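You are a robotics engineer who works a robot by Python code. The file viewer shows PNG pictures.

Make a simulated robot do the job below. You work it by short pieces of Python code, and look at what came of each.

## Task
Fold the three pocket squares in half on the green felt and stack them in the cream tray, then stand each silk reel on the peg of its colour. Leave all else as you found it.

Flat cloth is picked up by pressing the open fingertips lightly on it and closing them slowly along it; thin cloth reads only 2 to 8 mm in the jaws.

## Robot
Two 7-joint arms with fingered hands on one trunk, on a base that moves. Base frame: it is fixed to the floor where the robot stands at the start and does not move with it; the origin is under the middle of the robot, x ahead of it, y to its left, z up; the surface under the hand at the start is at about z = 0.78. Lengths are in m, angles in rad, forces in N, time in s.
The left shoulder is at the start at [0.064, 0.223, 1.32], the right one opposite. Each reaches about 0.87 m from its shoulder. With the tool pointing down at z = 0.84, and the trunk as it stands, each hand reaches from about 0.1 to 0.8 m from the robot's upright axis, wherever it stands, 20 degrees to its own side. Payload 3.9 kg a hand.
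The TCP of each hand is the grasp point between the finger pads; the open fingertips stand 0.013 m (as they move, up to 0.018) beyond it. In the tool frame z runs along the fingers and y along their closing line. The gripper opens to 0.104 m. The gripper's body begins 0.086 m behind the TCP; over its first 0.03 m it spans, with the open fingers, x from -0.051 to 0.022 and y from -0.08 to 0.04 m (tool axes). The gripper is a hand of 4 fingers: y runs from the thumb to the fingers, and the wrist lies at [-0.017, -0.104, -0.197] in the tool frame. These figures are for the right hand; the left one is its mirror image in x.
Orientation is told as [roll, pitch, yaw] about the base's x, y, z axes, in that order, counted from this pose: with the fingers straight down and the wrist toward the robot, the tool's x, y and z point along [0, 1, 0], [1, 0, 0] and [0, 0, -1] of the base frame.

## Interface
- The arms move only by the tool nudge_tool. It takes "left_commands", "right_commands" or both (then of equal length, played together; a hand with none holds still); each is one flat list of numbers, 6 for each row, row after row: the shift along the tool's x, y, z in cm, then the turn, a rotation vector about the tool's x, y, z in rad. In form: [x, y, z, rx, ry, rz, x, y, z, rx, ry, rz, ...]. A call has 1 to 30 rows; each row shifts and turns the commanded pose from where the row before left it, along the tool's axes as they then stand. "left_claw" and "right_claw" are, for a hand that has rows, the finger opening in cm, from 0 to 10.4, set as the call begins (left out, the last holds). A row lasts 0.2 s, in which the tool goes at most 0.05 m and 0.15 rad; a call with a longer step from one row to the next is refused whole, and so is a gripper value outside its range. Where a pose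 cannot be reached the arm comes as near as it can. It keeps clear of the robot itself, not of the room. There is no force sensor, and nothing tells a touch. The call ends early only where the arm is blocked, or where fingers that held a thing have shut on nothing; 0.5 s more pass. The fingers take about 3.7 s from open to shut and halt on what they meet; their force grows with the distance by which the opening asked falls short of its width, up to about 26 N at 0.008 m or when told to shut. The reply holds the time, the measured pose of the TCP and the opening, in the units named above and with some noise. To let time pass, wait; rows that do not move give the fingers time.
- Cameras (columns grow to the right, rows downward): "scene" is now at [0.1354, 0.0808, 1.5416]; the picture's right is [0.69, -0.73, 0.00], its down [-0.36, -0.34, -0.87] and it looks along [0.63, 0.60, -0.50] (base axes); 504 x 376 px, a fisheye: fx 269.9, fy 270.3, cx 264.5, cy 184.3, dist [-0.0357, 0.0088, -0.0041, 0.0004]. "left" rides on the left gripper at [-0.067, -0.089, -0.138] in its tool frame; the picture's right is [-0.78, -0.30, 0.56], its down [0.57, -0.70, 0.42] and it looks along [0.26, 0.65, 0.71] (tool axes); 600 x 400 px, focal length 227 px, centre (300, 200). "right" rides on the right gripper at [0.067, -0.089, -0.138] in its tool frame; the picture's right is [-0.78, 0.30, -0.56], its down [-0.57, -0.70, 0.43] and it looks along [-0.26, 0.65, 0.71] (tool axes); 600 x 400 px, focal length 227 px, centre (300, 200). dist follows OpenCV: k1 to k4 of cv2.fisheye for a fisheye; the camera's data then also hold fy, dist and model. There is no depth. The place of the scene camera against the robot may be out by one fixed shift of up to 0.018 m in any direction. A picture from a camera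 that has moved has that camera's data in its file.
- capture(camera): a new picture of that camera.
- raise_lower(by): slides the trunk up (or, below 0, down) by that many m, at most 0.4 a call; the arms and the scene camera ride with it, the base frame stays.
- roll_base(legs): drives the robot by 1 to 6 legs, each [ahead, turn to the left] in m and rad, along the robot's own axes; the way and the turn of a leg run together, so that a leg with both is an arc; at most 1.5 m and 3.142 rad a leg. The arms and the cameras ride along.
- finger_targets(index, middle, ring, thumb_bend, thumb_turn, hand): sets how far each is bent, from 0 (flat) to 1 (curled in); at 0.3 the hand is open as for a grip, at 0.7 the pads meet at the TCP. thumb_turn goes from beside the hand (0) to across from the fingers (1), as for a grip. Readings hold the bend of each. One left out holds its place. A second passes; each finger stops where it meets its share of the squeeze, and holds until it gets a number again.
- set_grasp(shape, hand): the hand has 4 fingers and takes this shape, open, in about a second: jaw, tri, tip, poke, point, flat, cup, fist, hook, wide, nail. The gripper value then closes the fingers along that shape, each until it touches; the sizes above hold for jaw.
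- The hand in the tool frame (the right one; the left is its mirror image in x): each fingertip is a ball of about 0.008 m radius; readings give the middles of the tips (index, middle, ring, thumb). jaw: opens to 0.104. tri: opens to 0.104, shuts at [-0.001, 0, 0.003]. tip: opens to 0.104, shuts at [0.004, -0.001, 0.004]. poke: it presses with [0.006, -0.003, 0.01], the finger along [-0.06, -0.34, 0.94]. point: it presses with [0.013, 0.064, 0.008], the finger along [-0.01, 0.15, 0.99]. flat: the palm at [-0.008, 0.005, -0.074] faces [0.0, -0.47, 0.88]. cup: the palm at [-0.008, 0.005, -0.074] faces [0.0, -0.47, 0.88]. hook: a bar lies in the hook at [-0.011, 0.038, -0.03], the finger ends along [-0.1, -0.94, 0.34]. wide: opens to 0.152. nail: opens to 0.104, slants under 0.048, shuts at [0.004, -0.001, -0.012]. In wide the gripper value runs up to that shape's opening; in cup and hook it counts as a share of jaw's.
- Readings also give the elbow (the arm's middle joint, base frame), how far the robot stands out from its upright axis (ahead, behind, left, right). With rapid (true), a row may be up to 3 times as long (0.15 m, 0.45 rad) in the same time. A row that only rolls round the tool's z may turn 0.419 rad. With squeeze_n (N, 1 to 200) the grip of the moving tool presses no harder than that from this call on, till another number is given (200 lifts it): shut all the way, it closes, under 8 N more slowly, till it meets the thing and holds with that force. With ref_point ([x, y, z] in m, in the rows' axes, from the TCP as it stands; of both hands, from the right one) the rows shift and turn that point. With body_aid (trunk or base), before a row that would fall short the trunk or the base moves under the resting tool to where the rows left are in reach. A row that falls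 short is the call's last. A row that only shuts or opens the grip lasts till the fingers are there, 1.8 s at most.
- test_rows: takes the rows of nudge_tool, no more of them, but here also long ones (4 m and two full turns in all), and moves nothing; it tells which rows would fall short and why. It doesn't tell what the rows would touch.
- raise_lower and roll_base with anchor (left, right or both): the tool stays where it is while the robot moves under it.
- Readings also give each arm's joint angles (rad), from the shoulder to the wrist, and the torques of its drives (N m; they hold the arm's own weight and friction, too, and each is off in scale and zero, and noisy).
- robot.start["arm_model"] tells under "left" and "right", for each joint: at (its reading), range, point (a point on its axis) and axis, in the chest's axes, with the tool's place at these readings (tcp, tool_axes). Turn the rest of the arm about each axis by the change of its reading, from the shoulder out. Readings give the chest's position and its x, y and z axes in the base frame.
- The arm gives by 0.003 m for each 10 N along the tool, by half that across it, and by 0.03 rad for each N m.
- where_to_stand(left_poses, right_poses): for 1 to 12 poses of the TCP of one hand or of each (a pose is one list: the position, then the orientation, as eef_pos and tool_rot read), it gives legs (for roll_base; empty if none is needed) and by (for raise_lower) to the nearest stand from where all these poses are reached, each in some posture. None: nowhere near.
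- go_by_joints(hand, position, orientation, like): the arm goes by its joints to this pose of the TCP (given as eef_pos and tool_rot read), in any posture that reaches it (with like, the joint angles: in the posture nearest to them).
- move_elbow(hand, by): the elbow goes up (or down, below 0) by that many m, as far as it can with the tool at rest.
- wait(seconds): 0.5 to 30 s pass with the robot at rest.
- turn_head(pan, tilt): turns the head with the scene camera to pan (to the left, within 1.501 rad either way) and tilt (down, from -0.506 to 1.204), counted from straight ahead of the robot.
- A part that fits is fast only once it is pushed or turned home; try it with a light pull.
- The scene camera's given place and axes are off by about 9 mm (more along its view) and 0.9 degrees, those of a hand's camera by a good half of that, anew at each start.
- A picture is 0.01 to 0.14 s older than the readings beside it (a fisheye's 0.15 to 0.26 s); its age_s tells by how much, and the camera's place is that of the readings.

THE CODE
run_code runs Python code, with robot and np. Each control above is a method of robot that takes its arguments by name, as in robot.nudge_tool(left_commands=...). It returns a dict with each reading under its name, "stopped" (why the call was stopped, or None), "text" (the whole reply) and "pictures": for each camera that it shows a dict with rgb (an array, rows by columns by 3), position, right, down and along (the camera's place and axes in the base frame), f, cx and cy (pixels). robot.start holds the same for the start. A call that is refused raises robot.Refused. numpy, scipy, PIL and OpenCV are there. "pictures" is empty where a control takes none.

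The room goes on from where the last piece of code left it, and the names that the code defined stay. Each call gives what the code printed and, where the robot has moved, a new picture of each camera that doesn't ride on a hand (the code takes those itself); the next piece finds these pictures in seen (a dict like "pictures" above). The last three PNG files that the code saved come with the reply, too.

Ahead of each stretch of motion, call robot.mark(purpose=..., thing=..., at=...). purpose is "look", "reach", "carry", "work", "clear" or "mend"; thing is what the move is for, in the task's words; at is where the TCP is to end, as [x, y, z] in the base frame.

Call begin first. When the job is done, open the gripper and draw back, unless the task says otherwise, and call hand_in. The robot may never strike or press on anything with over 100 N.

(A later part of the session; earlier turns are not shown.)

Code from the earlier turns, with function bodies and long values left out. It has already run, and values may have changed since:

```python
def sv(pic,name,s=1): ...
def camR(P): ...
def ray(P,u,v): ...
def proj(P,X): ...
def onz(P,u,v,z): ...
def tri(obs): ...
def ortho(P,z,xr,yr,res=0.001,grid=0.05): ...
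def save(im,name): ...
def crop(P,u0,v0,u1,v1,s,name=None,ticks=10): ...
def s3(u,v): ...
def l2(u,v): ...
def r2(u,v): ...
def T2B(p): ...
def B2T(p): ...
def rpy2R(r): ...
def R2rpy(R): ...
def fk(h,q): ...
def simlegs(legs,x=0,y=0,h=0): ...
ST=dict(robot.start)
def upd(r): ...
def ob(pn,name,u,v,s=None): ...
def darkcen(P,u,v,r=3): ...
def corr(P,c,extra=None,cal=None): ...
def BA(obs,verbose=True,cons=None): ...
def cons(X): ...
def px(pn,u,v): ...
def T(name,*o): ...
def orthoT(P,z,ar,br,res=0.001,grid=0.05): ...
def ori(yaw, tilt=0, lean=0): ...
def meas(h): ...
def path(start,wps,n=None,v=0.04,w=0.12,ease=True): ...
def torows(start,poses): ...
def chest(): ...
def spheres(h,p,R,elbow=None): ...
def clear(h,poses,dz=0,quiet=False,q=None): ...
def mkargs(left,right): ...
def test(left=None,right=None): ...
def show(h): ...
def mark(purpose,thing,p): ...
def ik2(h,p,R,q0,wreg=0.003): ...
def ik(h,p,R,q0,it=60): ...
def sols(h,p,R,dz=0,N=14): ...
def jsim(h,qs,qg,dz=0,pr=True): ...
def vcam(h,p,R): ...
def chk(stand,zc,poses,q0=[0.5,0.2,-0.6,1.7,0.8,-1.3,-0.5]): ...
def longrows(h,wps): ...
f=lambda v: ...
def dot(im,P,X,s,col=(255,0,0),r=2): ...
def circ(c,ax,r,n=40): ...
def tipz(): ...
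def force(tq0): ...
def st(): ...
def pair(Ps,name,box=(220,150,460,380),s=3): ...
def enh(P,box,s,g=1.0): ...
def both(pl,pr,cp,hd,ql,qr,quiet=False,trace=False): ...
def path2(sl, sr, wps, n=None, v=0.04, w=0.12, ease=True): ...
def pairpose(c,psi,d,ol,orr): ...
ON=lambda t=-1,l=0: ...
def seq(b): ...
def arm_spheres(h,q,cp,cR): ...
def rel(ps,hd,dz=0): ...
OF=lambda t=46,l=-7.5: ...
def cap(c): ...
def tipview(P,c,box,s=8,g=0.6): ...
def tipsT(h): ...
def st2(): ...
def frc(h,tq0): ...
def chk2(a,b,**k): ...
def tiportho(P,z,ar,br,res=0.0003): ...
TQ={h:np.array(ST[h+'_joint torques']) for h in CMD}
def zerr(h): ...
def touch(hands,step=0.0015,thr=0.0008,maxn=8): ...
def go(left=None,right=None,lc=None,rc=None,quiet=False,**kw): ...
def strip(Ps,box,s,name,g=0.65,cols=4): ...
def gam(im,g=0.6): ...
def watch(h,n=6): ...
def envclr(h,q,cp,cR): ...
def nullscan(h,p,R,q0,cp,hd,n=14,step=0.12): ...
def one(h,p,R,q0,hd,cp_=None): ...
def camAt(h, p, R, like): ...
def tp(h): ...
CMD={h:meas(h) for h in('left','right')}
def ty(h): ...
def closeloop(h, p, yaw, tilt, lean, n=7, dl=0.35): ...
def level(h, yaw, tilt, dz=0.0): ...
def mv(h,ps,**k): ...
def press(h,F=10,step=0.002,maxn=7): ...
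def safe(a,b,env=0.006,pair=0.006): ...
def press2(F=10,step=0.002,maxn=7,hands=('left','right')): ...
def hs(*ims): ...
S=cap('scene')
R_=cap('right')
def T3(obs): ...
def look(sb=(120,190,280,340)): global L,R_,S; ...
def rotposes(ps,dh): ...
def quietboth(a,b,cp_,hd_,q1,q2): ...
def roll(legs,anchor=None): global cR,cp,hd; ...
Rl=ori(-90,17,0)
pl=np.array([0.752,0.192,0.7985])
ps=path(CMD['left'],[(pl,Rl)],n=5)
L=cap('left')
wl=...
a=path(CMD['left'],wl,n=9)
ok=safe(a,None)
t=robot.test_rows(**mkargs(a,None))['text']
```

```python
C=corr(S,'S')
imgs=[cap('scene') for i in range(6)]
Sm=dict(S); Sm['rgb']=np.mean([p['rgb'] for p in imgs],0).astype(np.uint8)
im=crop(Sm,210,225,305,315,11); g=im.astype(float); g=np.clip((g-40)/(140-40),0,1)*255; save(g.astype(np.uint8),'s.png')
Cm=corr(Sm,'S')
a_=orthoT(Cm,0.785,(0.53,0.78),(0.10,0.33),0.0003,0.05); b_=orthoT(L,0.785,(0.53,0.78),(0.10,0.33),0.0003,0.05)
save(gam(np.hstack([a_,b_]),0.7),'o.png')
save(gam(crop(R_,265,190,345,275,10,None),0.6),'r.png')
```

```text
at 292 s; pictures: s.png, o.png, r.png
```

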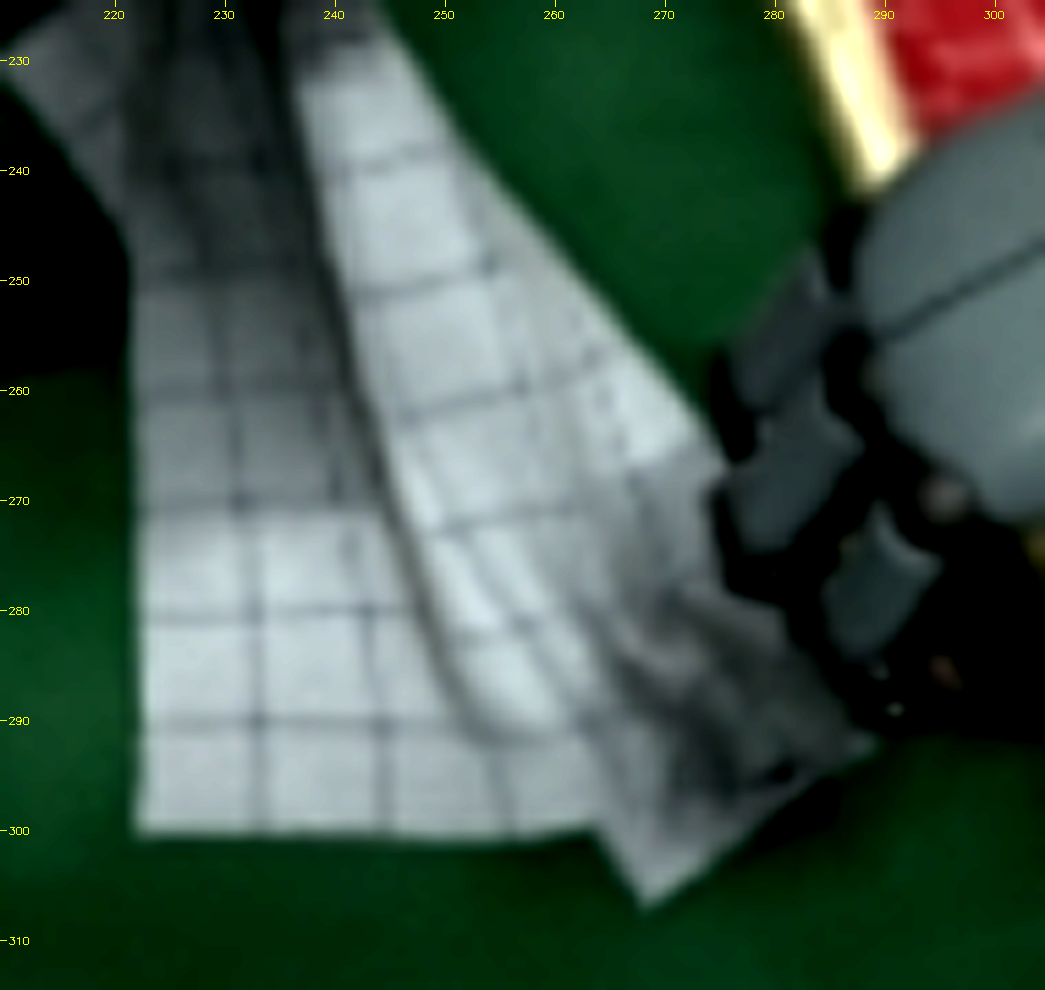

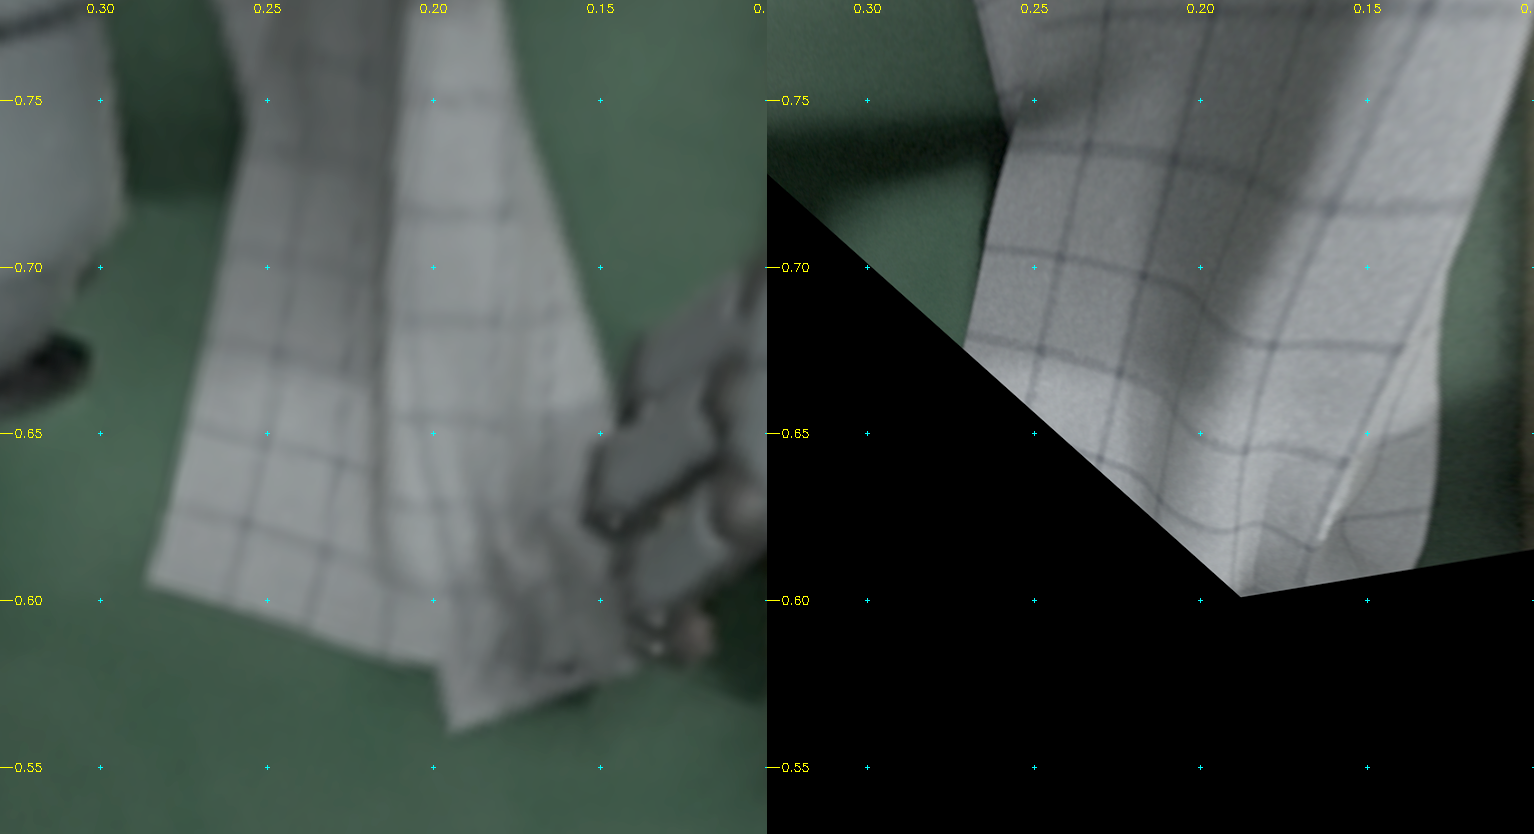

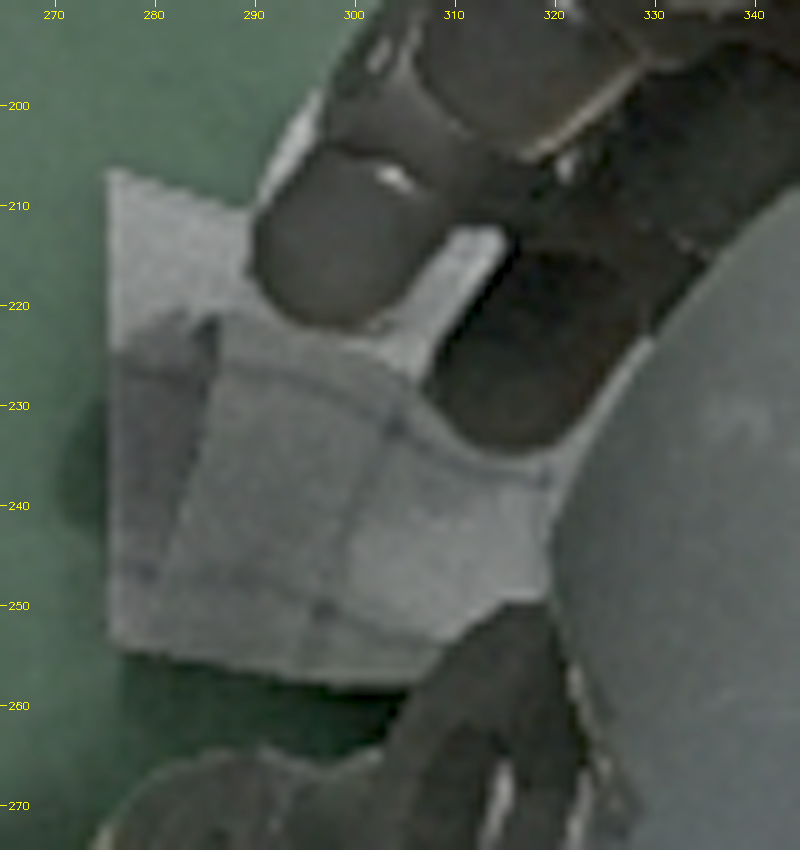

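```python
for n,pl_,ps_ in [('C5L4',(426,157),(244,251)),('C6L4',(470,129),(246.5,262)),('C6L5',(441,103),(257,260)),('C7L4',(517,91),(250,272.5)),('C7L5',(487,67),(262,271)),('C8L4',(556,50),(257,282)),('C8L5',(534,24),(264,279)),('C8L2',(591,128),(243,280)),('C8L1',(557,198),(231.5,271)),('C7L2',(533,161),(240,271)),('C7L1',(557,198),(231.5,271))]:
    t=tri([(L,*pl_),(Cm,*ps_)]); X=t[0] if isinstance(t,tuple) else t
    print(n,B2T(X).round(3),(proj(L,X)-pl_).round(1),(proj(Cm,X)-ps_).round(1))
print(B2T(L['position']),B2T(Cm['position']),B2T(R_['position']))
print('lower near corner',T3([(R_,275.5,206.5),(Cm,268,307)]),'fold corner',T3([(R_,275.5,253.5),(Cm,289,292)]))
```

```text
C5L4 [0.677 0.211 0.848] [-0.9  0.7] [0.1 0.3]
C6L4 [0.657 0.212 0.834] [-0.7  0.4] [0.  0.1]
C6L5 [0.654 0.189 0.837] [ 1.  -0.7] [-0.  -0.3]
C7L4 [0.636 0.211 0.822] [ 0.2 -0.1] [ 0. -0.]
C7L5 [0.635 0.184 0.817] [ 0.6 -0.3] [ 0.  -0.1]
C8L4 [0.62  0.201 0.803] [ 3.2 -1.2] [ 0.1 -0.4]
C8L5 [0.615 0.187 0.812] [-4.3  2.1] [-0.2  0.7]
C8L2 [0.644 0.228 0.778] [-1.4  0.2] [-0.1  0.2]
C8L1 [0.678 0.246 0.776] [ 2.4 -0.3] [ 0.1 -0.4]
C7L2 [0.665 0.228 0.789] [ 3.4 -0.9] [ 0.1 -0.6]
C7L1 [0.678 0.246 0.776] [ 2.4 -0.3] [ 0.1 -0.4]
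[0.6082 0.2958 0.9549] [0.3686 0.2672 1.3413] [0.4795 0.0428 1.0073]
lower near corner [0.556 0.195 0.782] fold corner [0.575 0.14  0.783]
at 292 s; pictures: none, as the robot has not moved
```

```python
for yw,tl in ((90,20),(90,12),(84,18),(80,15)):
    Rr=ori(yw,tl,0); pr=np.array([0.612,0.196,0.800])
    wr=[(np.array([0.590,0.185,0.855]),ori((yw+84)/2,tl*0.7,1)),(pr+[-0.005,0,0.022],Rr),(pr,Rr)]
    b=path(CMD['right'],wr,n=9); print(yw,tl,safe(None,b)); print(robot.test_rows(**mkargs(None,b))['text'][:50])
```

```text
{'env': (0.021, 8, 'left', 'flange', 'shelf'), 'pair': (0.046, 5, 'cam', 'kn'), 'ik': (0.0001, 0, 'right'), 'marg': (0.2, 0, 'left', 4), 'swmin': (0.325, 0, 'left'), 'swmax': (0.372, 8, 'right')} 
   ql [ 0.42  0.94 -0.86  2.31  0.13 -0.98 -0.  ] qr [ 1.42  0.96 -1.88  1.92 -1.23  0.27  1.96]
90 20 True
every row is in reach
right fingertips at the last
{'env': (0.021, 8, 'left', 'flange', 'shelf'), 'pair': (0.04, 5, 'palm2', 'palm2'), 'ik': (0.0001, 0, 'right'), 'marg': (0.2, 0, 'left', 4), 'swmin': (0.325, 0, 'left'), 'swmax': (0.393, 8, 'right')} 
   ql [ 0.42  0.94 -0.86  2.31  0.13 -0.98 -0.  ] qr [ 1.41  0.93 -1.85  1.85 -1.05  0.41  1.87]
90 12 True
every row is in reach
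right fingertips at the last
{'env': (0.021, 8, 'left', 'flange', 'shelf'), 'pair': (0.047, 4, 'palm2', 'kn'), 'ik': (0.0001, 0, 'right'), 'marg': (0.2, 0, 'left', 4), 'swmin': (0.325, 0, 'left'), 'swmax': (0.369, 8, 'right')} 
   ql [ 0.42  0.94 -0.86  2.31  0.13 -0.98 -0.  ] qr [ 1.45  0.96 -1.91  1.92 -1.27  0.22  2.12]
84 18 True
every row is in reach
right fingertips at the last
{'env': (0.021, 8, 'left', 'flange', 'shelf'), 'pair': (0.044, 4, 'palm2', 'kn'), 'ik': (0.0001, 1, 'right'), 'marg': (0.2, 0, 'left', 4), 'swmin': (0.325, 0, 'left'), 'swmax': (0.372, 8, 'right')} 
   ql [ 0.42  0.94 -0.86  2.31  0.13 -0.98 -0.  ] qr [ 1.48  0.95 -1.94  1.92 -1.23  0.21  2.18]
80 15 True
every row is in reach
right fingertips at the last
at 292 s; pictures: scene
```

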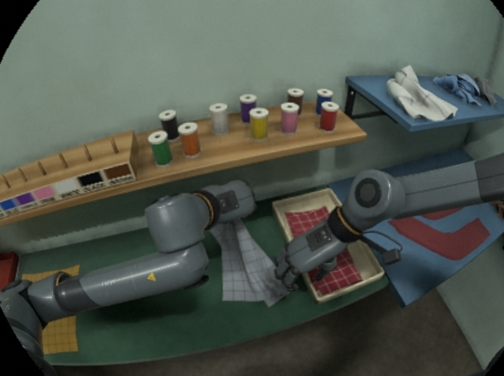

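```python
Rr=ori(90,14,0); pr=np.array([0.612,0.196,0.800])
wr=[(np.array([0.585,0.178,0.855]),ori(87,10,1)),(pr+[-0.005,0,0.024],Rr)]
b=path(CMD['right'],wr,n=7)
if safe(None,b):
    mark('reach','grey pocket square',pr)
    go(None,b,rc=5.6); look((200,220,330,330))
    print(tipsT('right').round(3))
    save(gam(crop(R_,230,170,370,330,7,None),0.6),'r.png')
```

```text
{'env': (0.021, 6, 'left', 'flange', 'shelf'), 'pair': (0.046, 5, 'palm2', 'palm2'), 'ik': (0.0001, 0, 'right'), 'marg': (0.2, 0, 'left', 4), 'swmin': (0.325, 0, 'left'), 'swmax': (0.373, 6, 'right')} 
   ql [ 0.42  0.95 -0.86  2.31  0.13 -0.98  0.  ] qr [ 1.48  0.98 -1.87  1.92 -1.06  0.38  1.91]
right t 293.7 pos [0.6074 0.1957 0.8238] err [ 0.0004 -0.0003 -0.0002] rot [0.006 0.    0.   ] w 0.0542 tq [15.78, 4.15, 7.21, 0.07, 0.72, -0.42, -0.04]
[[0.599 0.232 0.817]
 [0.619 0.231 0.822]
 [0.64  0.232 0.831]
 [0.608 0.159 0.821]]
at 294 s; pictures: scene, l.png, s.png, r.png
```

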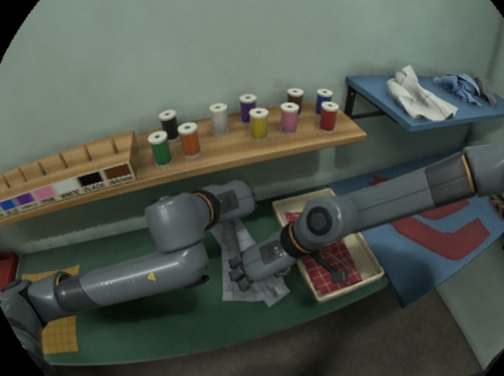

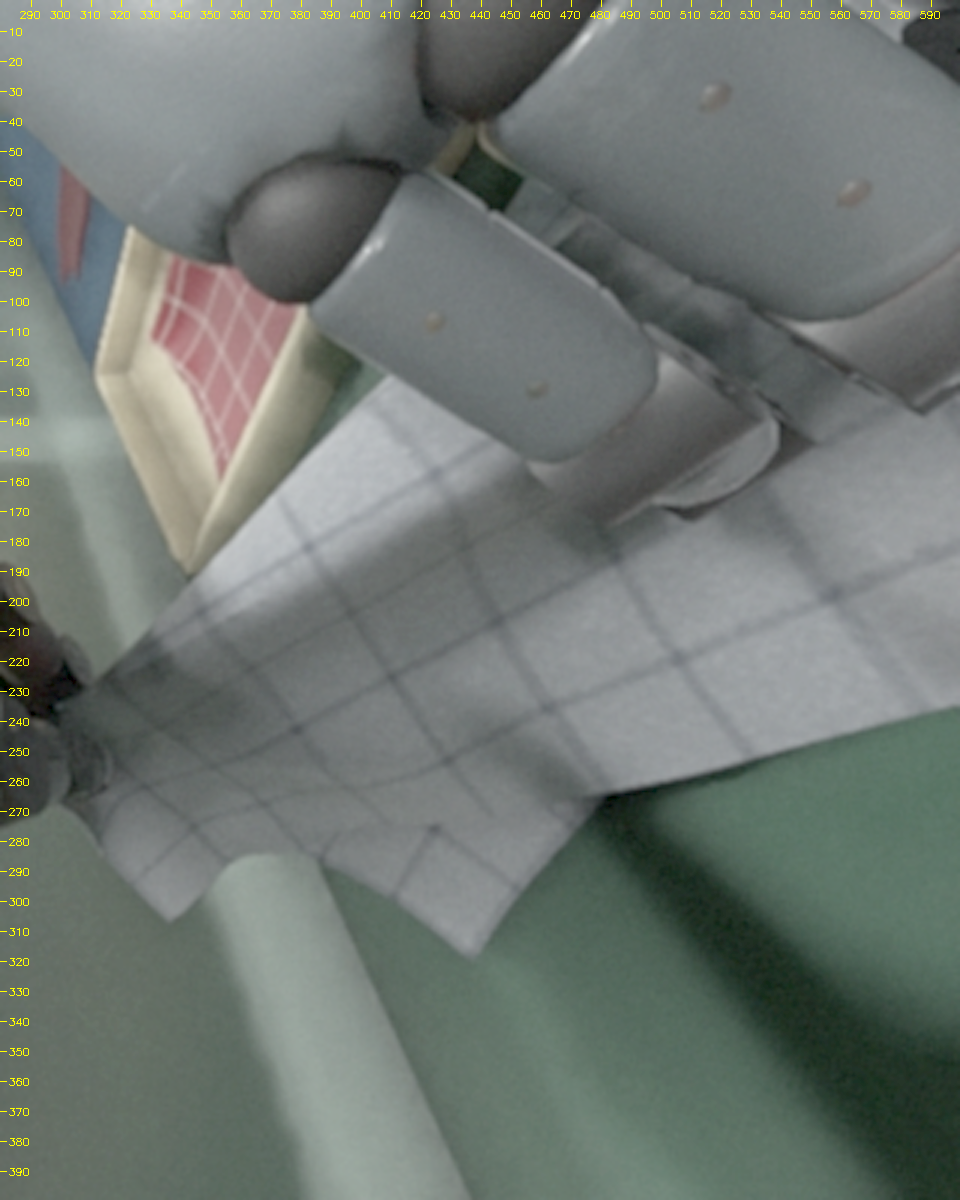

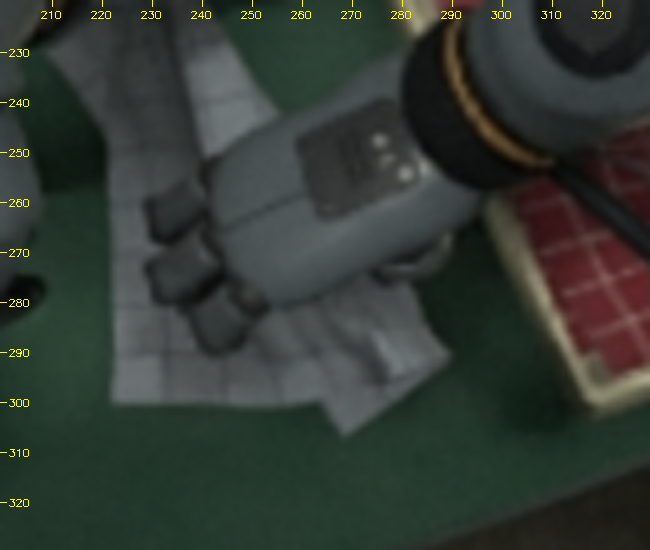

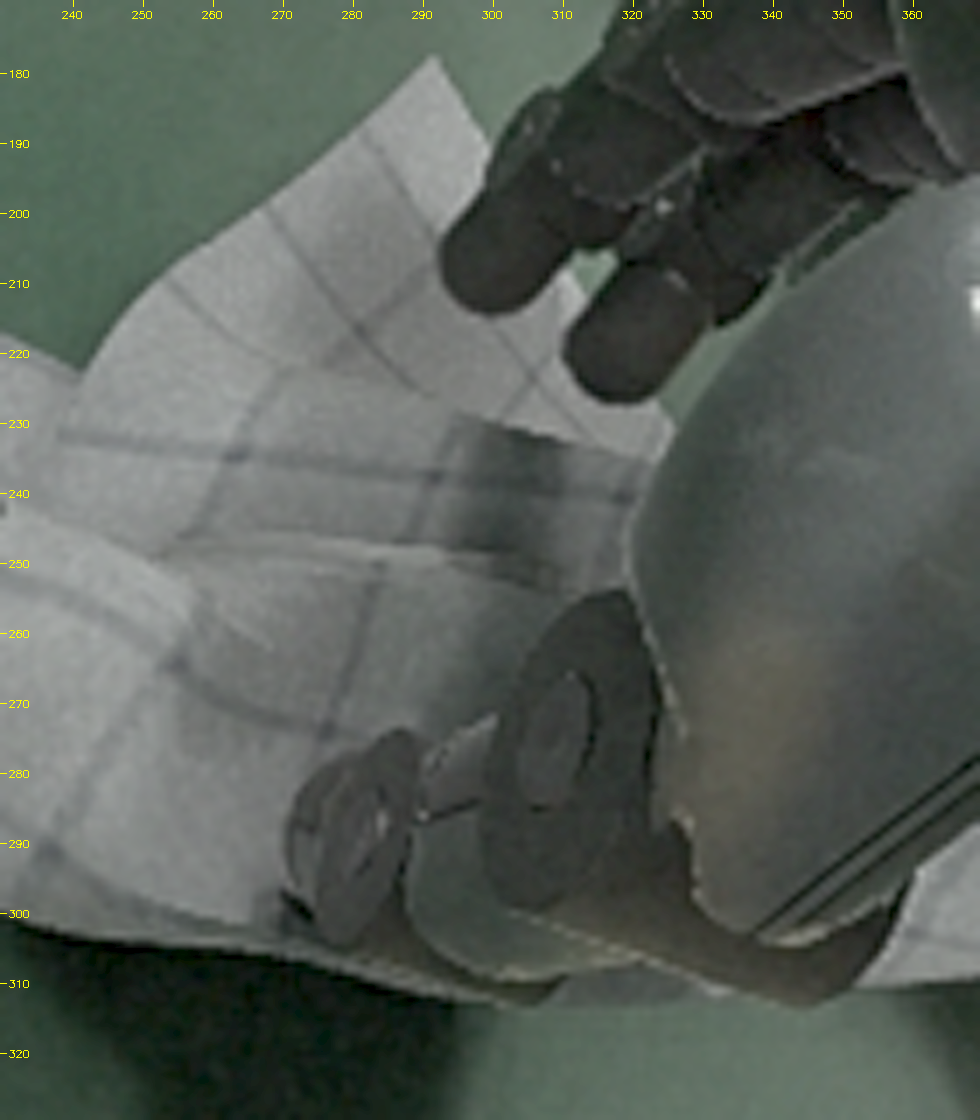

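```python
Rr=ori(90,14,-3); pr=np.array([0.612,0.193,0.7995])
b=path(CMD['right'],[(pr,Rr)],n=4,ease=False)
if safe(None,b):
    TQ['right']=np.array(ST['right_joint torques'])
    mv('right',b); print(zerr('right')); tp('right'); film=[cap('right')]
    mark('work','grey pocket square',pr)
    mv('right',[(pr-[0,0,0.001],Rr)],c=0); tp('right'); film.append(cap('right')); watch('right',5)
    ims=[gam(crop(p,230,180,370,330,4,None),0.6) for p in film]
    while len(ims)%3: ims.append(ims[-1]*0)
    save(np.vstack([np.hstack(ims[i:i+3]) for i in range(0,len(ims),3)]),'r.png')
```

```text
{'env': (0.021, 3, 'left', 'flange', 'shelf'), 'pair': (0.05, 0, 'palm2', 'palm2'), 'ik': (0.0, 3, 'right'), 'marg': (0.2, 0, 'left', 4), 'swmin': (0.325, 0, 'left'), 'swmax': (0.391, 3, 'right')} 
   ql [ 0.43  0.95 -0.87  2.31  0.13 -0.98  0.01] qr [ 1.39  0.96 -1.89  1.87 -0.89  0.34  1.66]
0.000500000000000056
294.9 w 0.0544 [[0.0362, 0.0042], [0.0358, 0.004], [-0.0367, 0.0032]] z [0.7953 0.8004 0.7952] F [-0.3 -1.7  2.9] p [0.6121 0.1926 0.8   ]
295.6 w 0.0432 [[0.0284, 0.0037], [0.0292, 0.0042], [-0.0302, 0.0028]] z [0.7941 0.7986 0.7947] F [ 0.1 -1.2  1.4] p [0.6123 0.1927 0.7986]
296.1 0.0252 [[0.0076, 0.0189, 0.0042], [-0.0111, 0.0192, 0.004], [0.0001, -0.024, 0.0033]] [0.7935 0.7982 0.7941] [0.8 0.  0.2]
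296.7 0.005 [[0.0065, 0.0088, 0.0053], [-0.0112, 0.0083, 0.005], [-0.0007, -0.0159, 0.0021]] [0.7923 0.7968 0.796 ] [ 0.1 -1.1  0.8]
297.3 0.0 [[0.0071, 0.0021, 0.0037], [-0.0107, 0.0019, 0.0048], [-0.001, -0.0118, 0.0052]] [0.7937 0.7969 0.7935] [ 0.9 -0.1  0.5]
297.9 0.0 [[0.0071, 0.0021, 0.0037], [-0.0107, 0.0019, 0.0048], [-0.001, -0.0096, 0.0034]] [0.7939 0.7971 0.7956] [1.2 0.4 0.8]
at 298 s; pictures: scene, r.png
```

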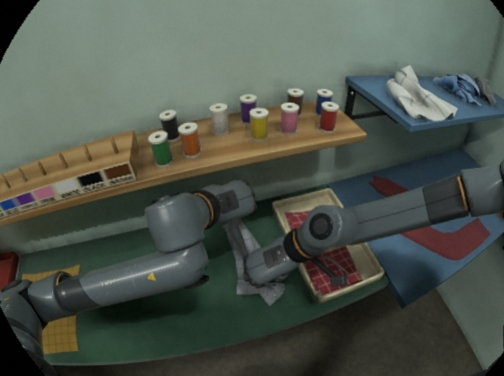

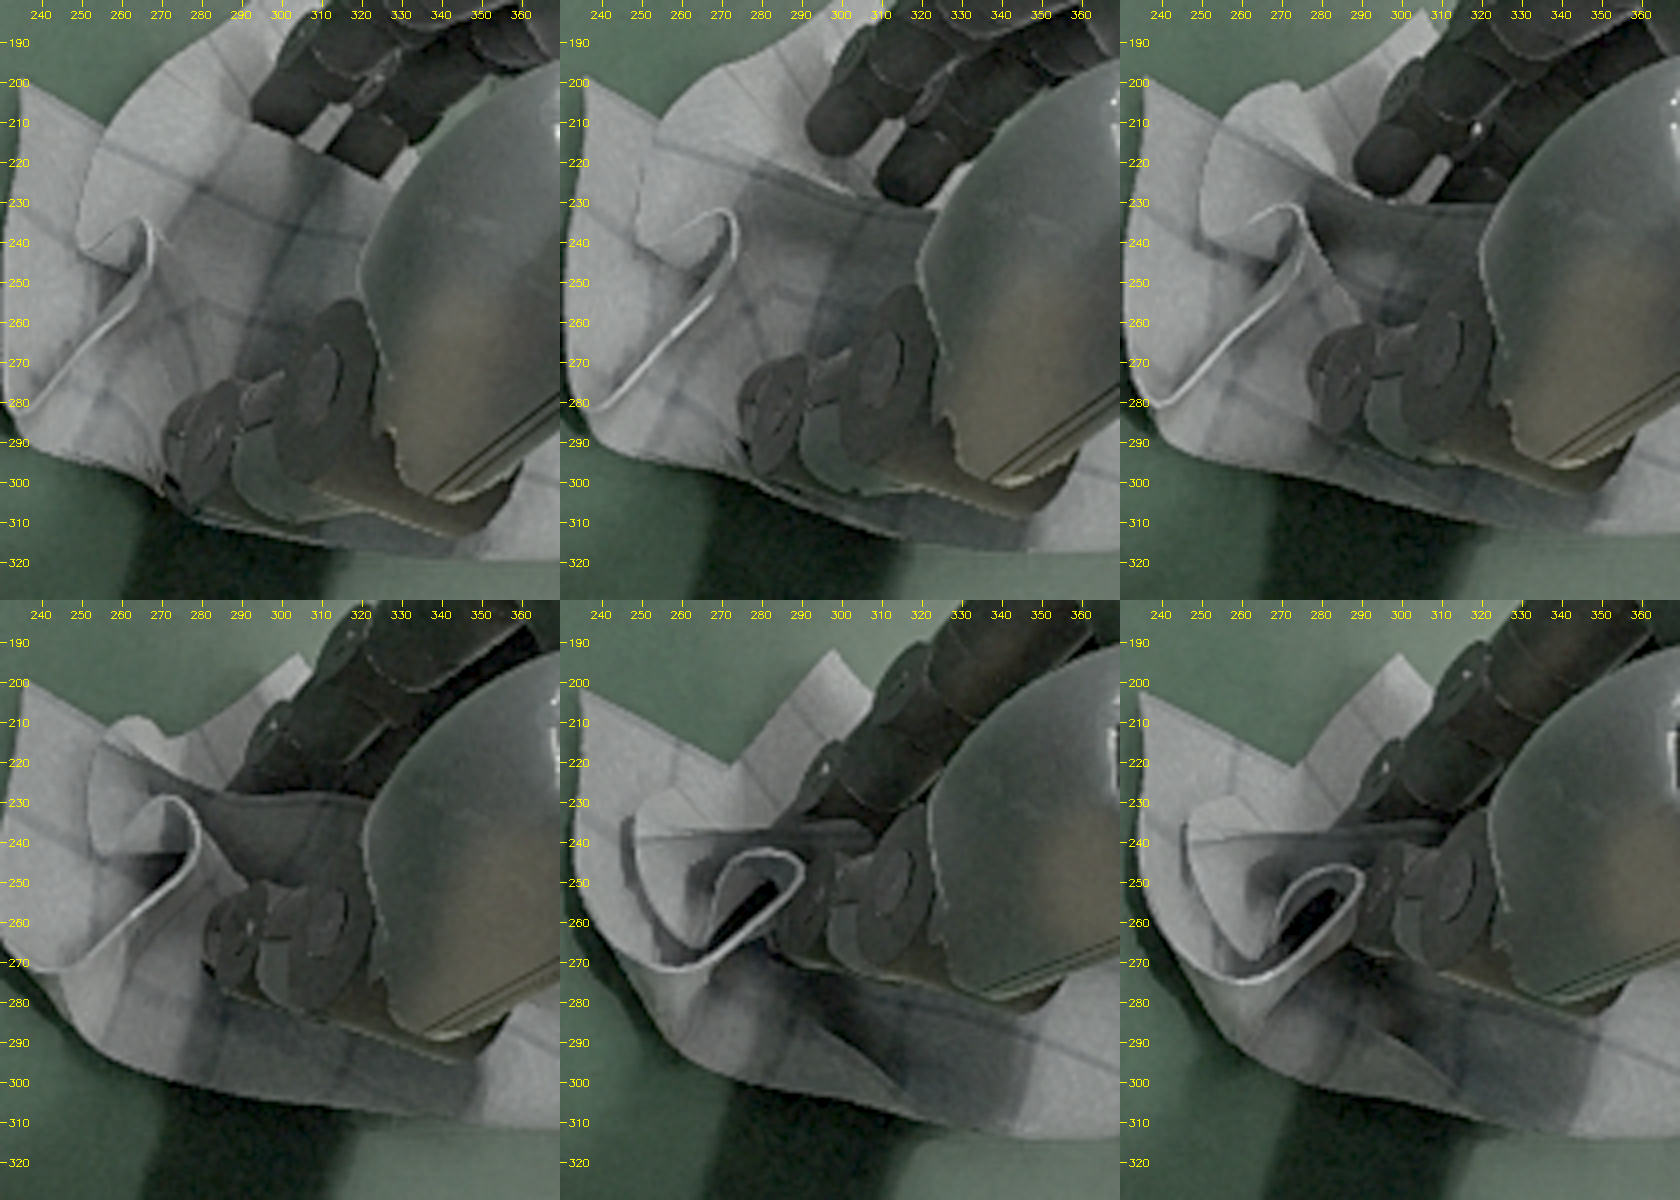

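```python
def trial(wps,n=None,**k):
    a,b=path2(CMD['left'],CMD['right'],wps,n=n,**k); ok=safe(a,b); t=robot.test_rows(**mkargs(a,b))['text']; print(ok,t[:160] if not t.startswith('every') else 'reach ok'); return a,b,ok and t.startswith('every')
wps=[((np.array([0.759,0.218,0.913]),ori(-84,45.5,0)),(np.array([0.596,0.200,0.838]),ori(89,8,-2))),
     ((np.array([0.760,0.225,0.920]),ori(-84,46.5,0)),(np.array([0.586,0.215,0.88]),ori(87,1,-1))),
     ((np.array([0.760,0.232,0.928]),ori(-84,48,0)),(np.array([0.583,0.232,0.922]),ori(84,-6,0)))]
a,b,ok=trial(wps,n=10)
```

```text
{'env': (0.008, 9, 'left', 'palm3', 'shelf'), 'pair': (0.01, 9, 'palm', 'kn'), 'ik': (0.0, 9, 'right'), 'marg': (0.15, 8, 'left', 4), 'swmin': (0.31, 9, 'left'), 'swmax': (0.389, 0, 'right')} 
   ql [ 0.38  1.   -0.82  2.37  0.11 -0.96 -0.01] qr [ 1.71  0.94 -1.83  1.92 -0.75  0.68  2.16]
True reach ok
at 298 s; pictures: scene
```

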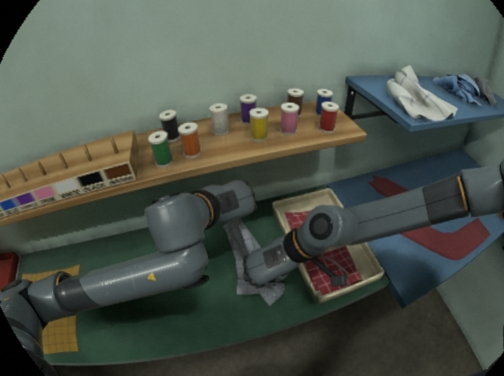

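```python
wl=[((np.array([0.759,0.218,0.913]),ori(-84,45.5,0)),(np.array([0.596,0.200,0.838]),ori(89,8,-2))),
     ((np.array([0.755,0.26,0.928]),ori(-84,48,0)),(np.array([0.578,0.26,0.922]),ori(84,-4,0))),
     ((np.array([0.755,0.28,0.86]),ori(-84,38,0)),(np.array([0.578,0.28,0.86]),ori(84,-4,0))),
     ((np.array([0.755,0.20,0.812]),ori(-84,27,0)),(np.array([0.578,0.20,0.812]),ori(84,-3,0))),
     ((np.array([0.755,0.20,0.92]),ori(-84,47,0)),(np.array([0.578,0.20,0.92]),ori(80,-4,0))),
     ((np.array([0.76,0.068,0.92]),ori(-84,46,0)),(np.array([0.582,0.078,0.92]),ori(76,-6,0))),
     ((np.array([0.76,-0.02,0.817]),ori(-84,28,0)),(np.array([0.582,-0.02,0.817]),ori(82,-3,0)))]
a,b=path2(CMD['left'],CMD['right'],wl)
cp,cR=chest(); hdr=np.arctan2(cR[1,0],cR[0,0])
for dz,back,dh in ((0,0,0),(0.05,0,0),(0.09,0,0),(0,0.05,0),(0.04,0.04,0),(0,0.05,6),(0.05,0,6)):
    h=hdr+np.radians(dh); c=cp+[-back*np.cos(hdr),-back*np.sin(hdr),dz]
    print(dz,back,dh,end=' '); both(a,b,c,h,ST['left_joint angles'],ST['right_joint angles'])
```

```text
0 0 0 {'env': (0.01, 17, 'left', 'flange', 'shelf'), 'pair': (0.009, 15, 'palm', 'kn'), 'ik': (0.0, 20, 'right'), 'marg': (0.09, 4, 'left', 4), 'swmin': (0.294, 4, 'left'), 'swmax': (0.529, 20, 'left')} 
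   ql [ 0.84  0.22 -1.06  1.44  0.31 -0.94  0.05] qr [ 1.28  1.35 -1.81  1.7  -0.7   0.89  1.45]
0.05 0 0 {'env': (0.01, 17, 'left', 'flange', 'shelf'), 'pair': (0.009, 15, 'palm', 'kn'), 'ik': (0.0, 20, 'right'), 'marg': (0.19, 4, 'left', 4), 'swmin': (0.313, 4, 'left'), 'swmax': (0.546, 20, 'left')} 
   ql [ 0.79  0.18 -1.1   1.33  0.25 -0.83  0.07] qr [ 1.17  1.27 -1.79  1.61 -0.7   0.84  1.39]
0.09 0 0 {'env': (0.01, 17, 'left', 'flange', 'shelf'), 'pair': (0.009, 15, 'palm', 'kn'), 'ik': (0.0, 20, 'right'), 'marg': (0.28, 4, 'left', 4), 'swmin': (0.333, 4, 'left'), 'swmax': (0.563, 20, 'left')} 
   ql [ 0.75  0.13 -1.12  1.2   0.19 -0.73  0.08] qr [ 1.07  1.19 -1.75  1.52 -0.72  0.82  1.35]
0 0.05 0 {'env': (0.01, 17, 'left', 'flange', 'shelf'), 'pair': (0.009, 15, 'palm', 'kn'), 'ik': (0.0, 20, 'right'), 'marg': (0.24, 4, 'left', 4), 'swmin': (0.339, 4, 'left'), 'swmax': (0.568, 20, 'left')} 
   ql [ 0.96  0.18 -1.07  1.22  0.44 -0.83 -0.01] qr [ 1.3   1.22 -1.8   1.49 -0.63  0.97  1.41]
0.04 0.04 0 {'env': (0.01, 17, 'left', 'flange', 'shelf'), 'pair': (0.009, 15, 'palm', 'kn'), 'ik': (0.0, 20, 'right'), 'marg': (0.28, 4, 'left', 4), 'swmin': (0.344, 4, 'left'), 'swmax': (0.573, 20, 'left')} 
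   ql [ 0.89  0.15 -1.09  1.17  0.36 -0.77  0.01] qr [ 1.21  1.18 -1.78  1.47 -0.65  0.92  1.37]
0 0.05 6 {'env': (0.01, 17, 'left', 'flange', 'shelf'), 'pair': (0.009, 15, 'palm', 'kn'), 'ik': (0.0, 20, 'right'), 'marg': (0.32, 4, 'left', 4), 'swmin': (0.361, 4, 'left'), 'swmax': (0.59, 20, 'left')} 
   ql [ 1.04  0.03 -1.12  1.07  0.5  -0.77 -0.06] qr [ 1.25  1.39 -1.8   1.59 -0.62  0.94  1.39]
0.05 0 6 {'env': (0.01, 17, 'left', 'flange', 'shelf'), 'pair': (0.009, 15, 'palm', 'kn'), 'ik': (0.0, 20, 'right'), 'marg': (0.25, 4, 'left', 4), 'swmin': (0.333, 4, 'left'), 'swmax': (0.568, 20, 'left')} 
   ql [ 0.86  0.05 -1.15  1.19  0.29 -0.78  0.03] qr [ 1.12  1.42 -1.8   1.7  -0.67  0.8   1.35]
at 298 s; pictures: none, as the robot has not moved
```

```python
mark('work','grey pocket square',[0.612,0.193,0.87])
r=upd(robot.raise_lower(by=0.07,anchor='left')); print(r['stopped'])
cp,cR=chest(); print(cp)
for h in ('left','right'): print(h,CMD[h][0],meas(h)[0]); CMD[h]=meas(h)
wps=[((np.array([0.758,0.228,0.918]),ori(-84,46.5,0)),(np.array([0.592,0.218,0.895]),ori(87,4,-1))),
     ((np.array([0.756,0.245,0.927]),ori(-84,48,0)),(np.array([0.579,0.245,0.921]),ori(84,-4,0)))]
a,b,ok=trial(wps,n=7)
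if ok:
    go(a,b); look((180,170,330,330))
```

```text
None
[0.2178 0.306  1.2185]
left [0.758 0.215 0.91 ] [0.7591 0.2152 0.9098]
right [0.612  0.193  0.7985] [0.612  0.1923 0.8678]
{'env': (0.011, 6, 'left', 'palm3', 'shelf'), 'pair': (0.012, 6, 'palm', 'kn'), 'ik': (0.0, 6, 'right'), 'marg': (0.26, 6, 'left', 4), 'swmin': (0.33, 6, 'left'), 'swmax': (0.391, 6, 'right')} 
   ql [ 0.25  0.99 -0.89  2.25 -0.1  -0.79  0.06] qr [ 1.62  0.83 -1.91  1.88 -0.83  0.51  2.13]
True reach ok
left t 301.6 pos [0.7548 0.2442 0.9275] err [-0.0012 -0.0008  0.0005] rot [-0.003 -0.005 -0.003] w 0.0 tq [9.59, 2.92, 5.51, 5.39, -1.3, 0.37, 0.05]
right t 301.6 pos [0.5789 0.2445 0.9216] err [-0.0001 -0.0005  0.0006] rot [-0.    -0.004 -0.002] w 0.0 tq [15.23, 3.84, 7.64, -0.82, 0.82, -0.12, -0.05]
at 302 s; pictures: scene, r.png, l.png, s.png
```

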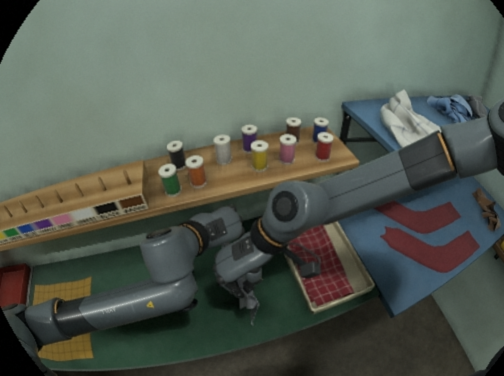

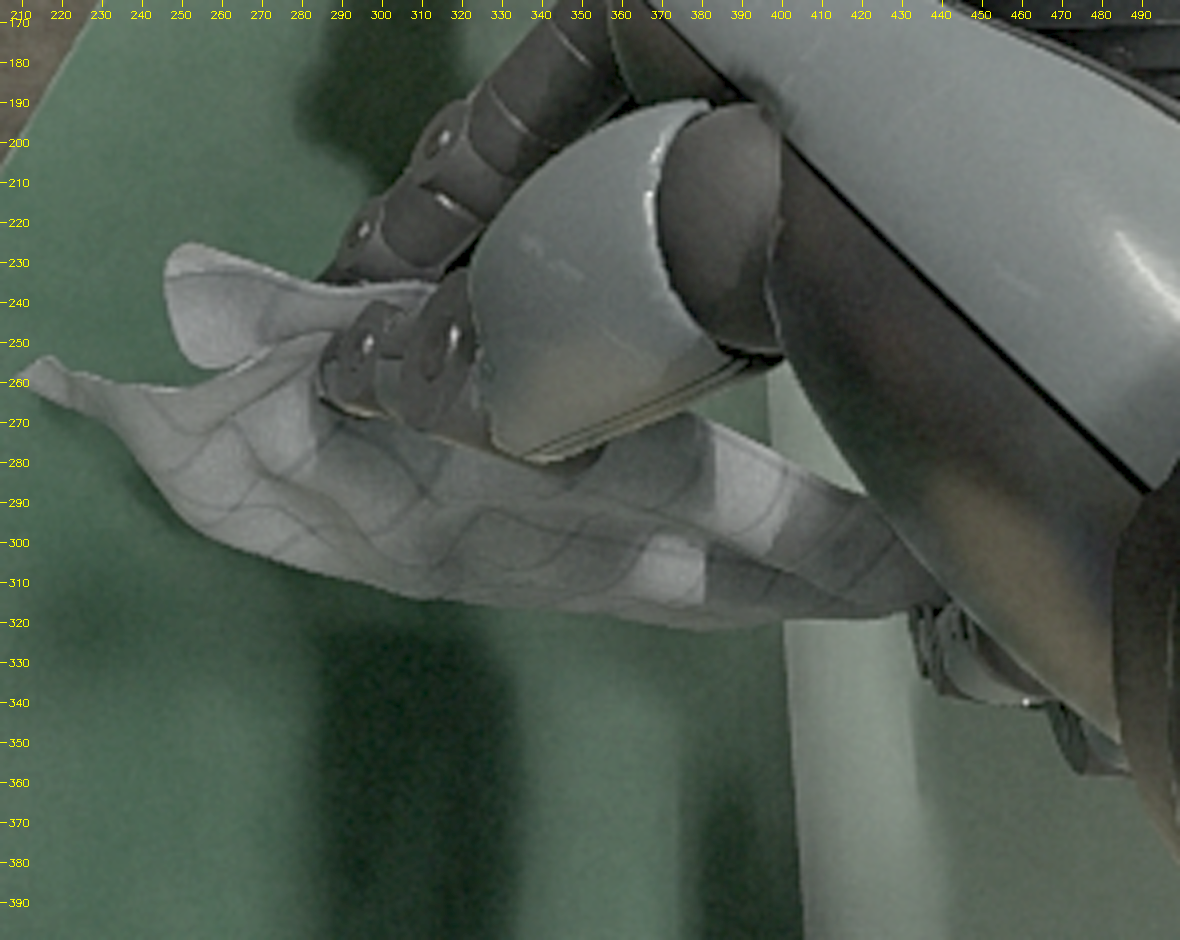

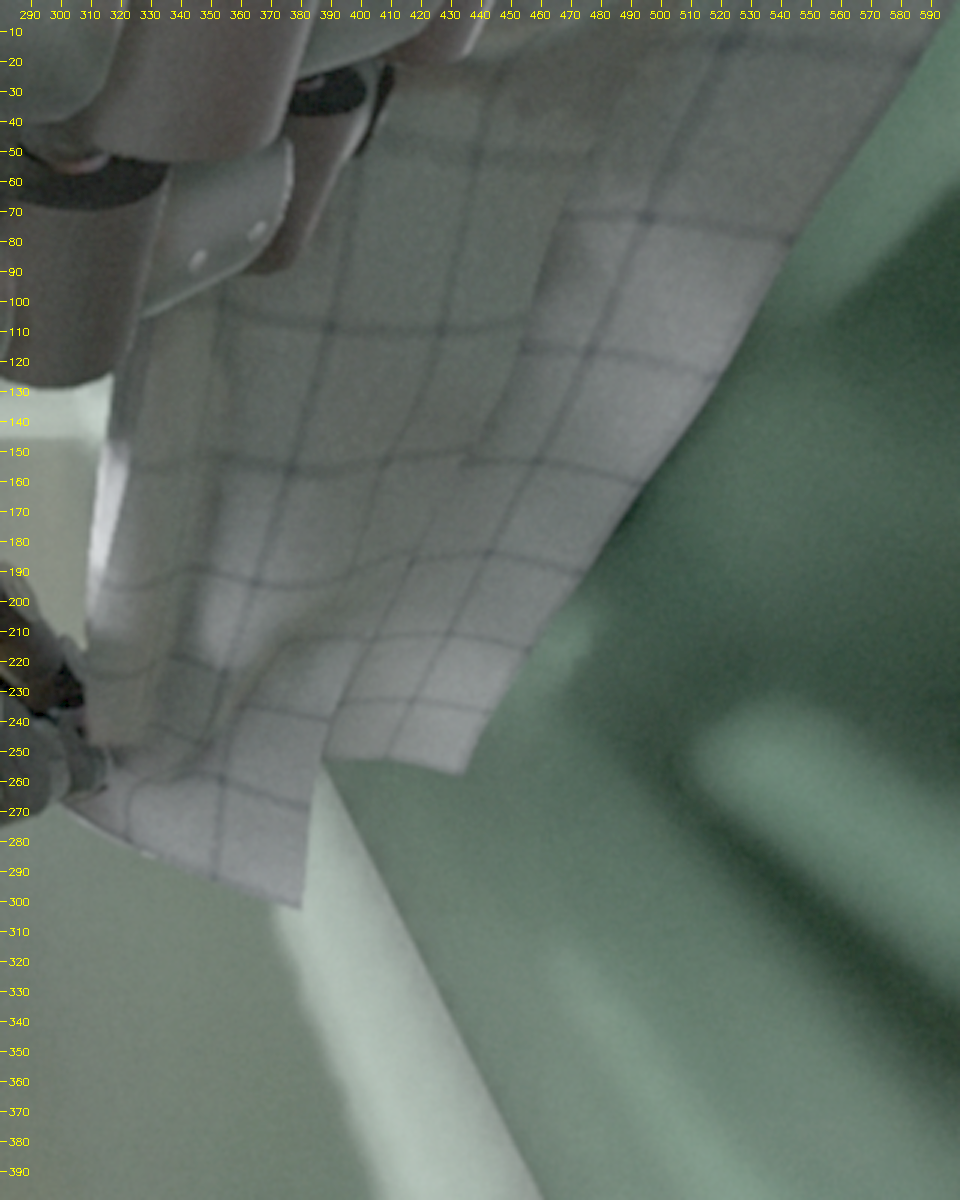

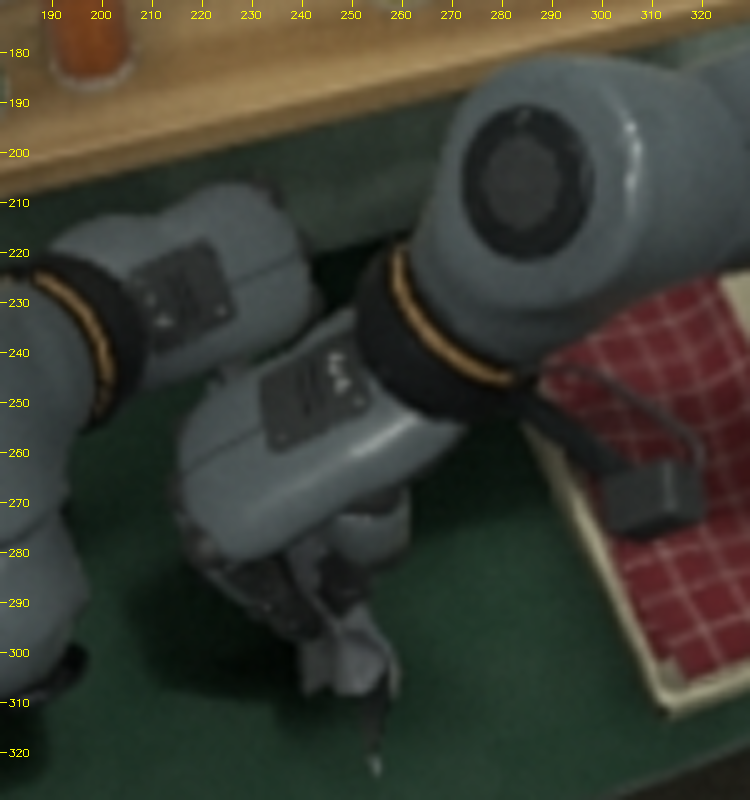

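```python
C=corr(S,'S')
save(gam(crop(R_,180,200,330,330,8,None),0.6),'r.png'); sv(L,'l.png',2)
for z in (0.78,0.79,0.80):
    print(z,[tuple(B2T(onz(L,*uv,z)).round(3)[:2].tolist()) for uv in [(434,257),(442,237),(456,216),(473,192),(495,161),(518,126),(545,80),(587,17)]])
for bb in (0.24,0.255,0.27):
    out=[]
    for uv in [(380,302),(382,268),(389,240),(404,212),(417,187),(438,151),(455,107),(477,52)]:
        o,d=ray(L,*uv); o=B2T(o); d=B2T(d); X=o+d*(bb-o[1])/d[1]; out.append((round(X[0],3),round(X[2],3)))
    print('upper edge if b=',bb,np.array(out).tolist())
imgs=[cap('scene') for i in range(6)]
Sm=dict(S); Sm['rgb']=np.mean([p['rgb'] for p in imgs],0).astype(np.uint8)
im=crop(Sm,215,265,285,335,12); g=im.astype(float); g=np.clip((g-20)/(130-20),0,1)*255; save(g.astype(np.uint8),'s.png')
```

```text
0.78 [(0.799, 0.253), (0.776, 0.244), (0.749, 0.238), (0.722, 0.233), (0.693, 0.228), (0.667, 0.222), (0.64, 0.215), (0.611, 0.209)]
0.79 [(0.788, 0.257), (0.766, 0.248), (0.741, 0.243), (0.715, 0.238), (0.688, 0.233), (0.664, 0.228), (0.638, 0.221), (0.61, 0.215)]
0.8 [(0.778, 0.261), (0.757, 0.253), (0.733, 0.248), (0.709, 0.243), (0.683, 0.239), (0.66, 0.233), (0.636, 0.227), (0.61, 0.221)]
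upper edge if b= 0.24 [[1.012, 0.743], [0.843, 0.814], [0.774, 0.838], [0.731, 0.845], [0.702, 0.851], [0.672, 0.855], [0.646, 0.863], [0.623, 0.87]]
upper edge if b= 0.255 [[0.94, 0.782], [0.801, 0.84], [0.744, 0.86], [0.708, 0.866], [0.685, 0.871], [0.66, 0.874], [0.639, 0.881], [0.62, 0.887]]
upper edge if b= 0.27 [[0.868, 0.82], [0.759, 0.867], [0.714, 0.882], [0.686, 0.887], [0.668, 0.89], [0.648, 0.893], [0.631, 0.899], [0.616, 0.903]]
at 303 s; pictures: r.png, l.png, s.png
```

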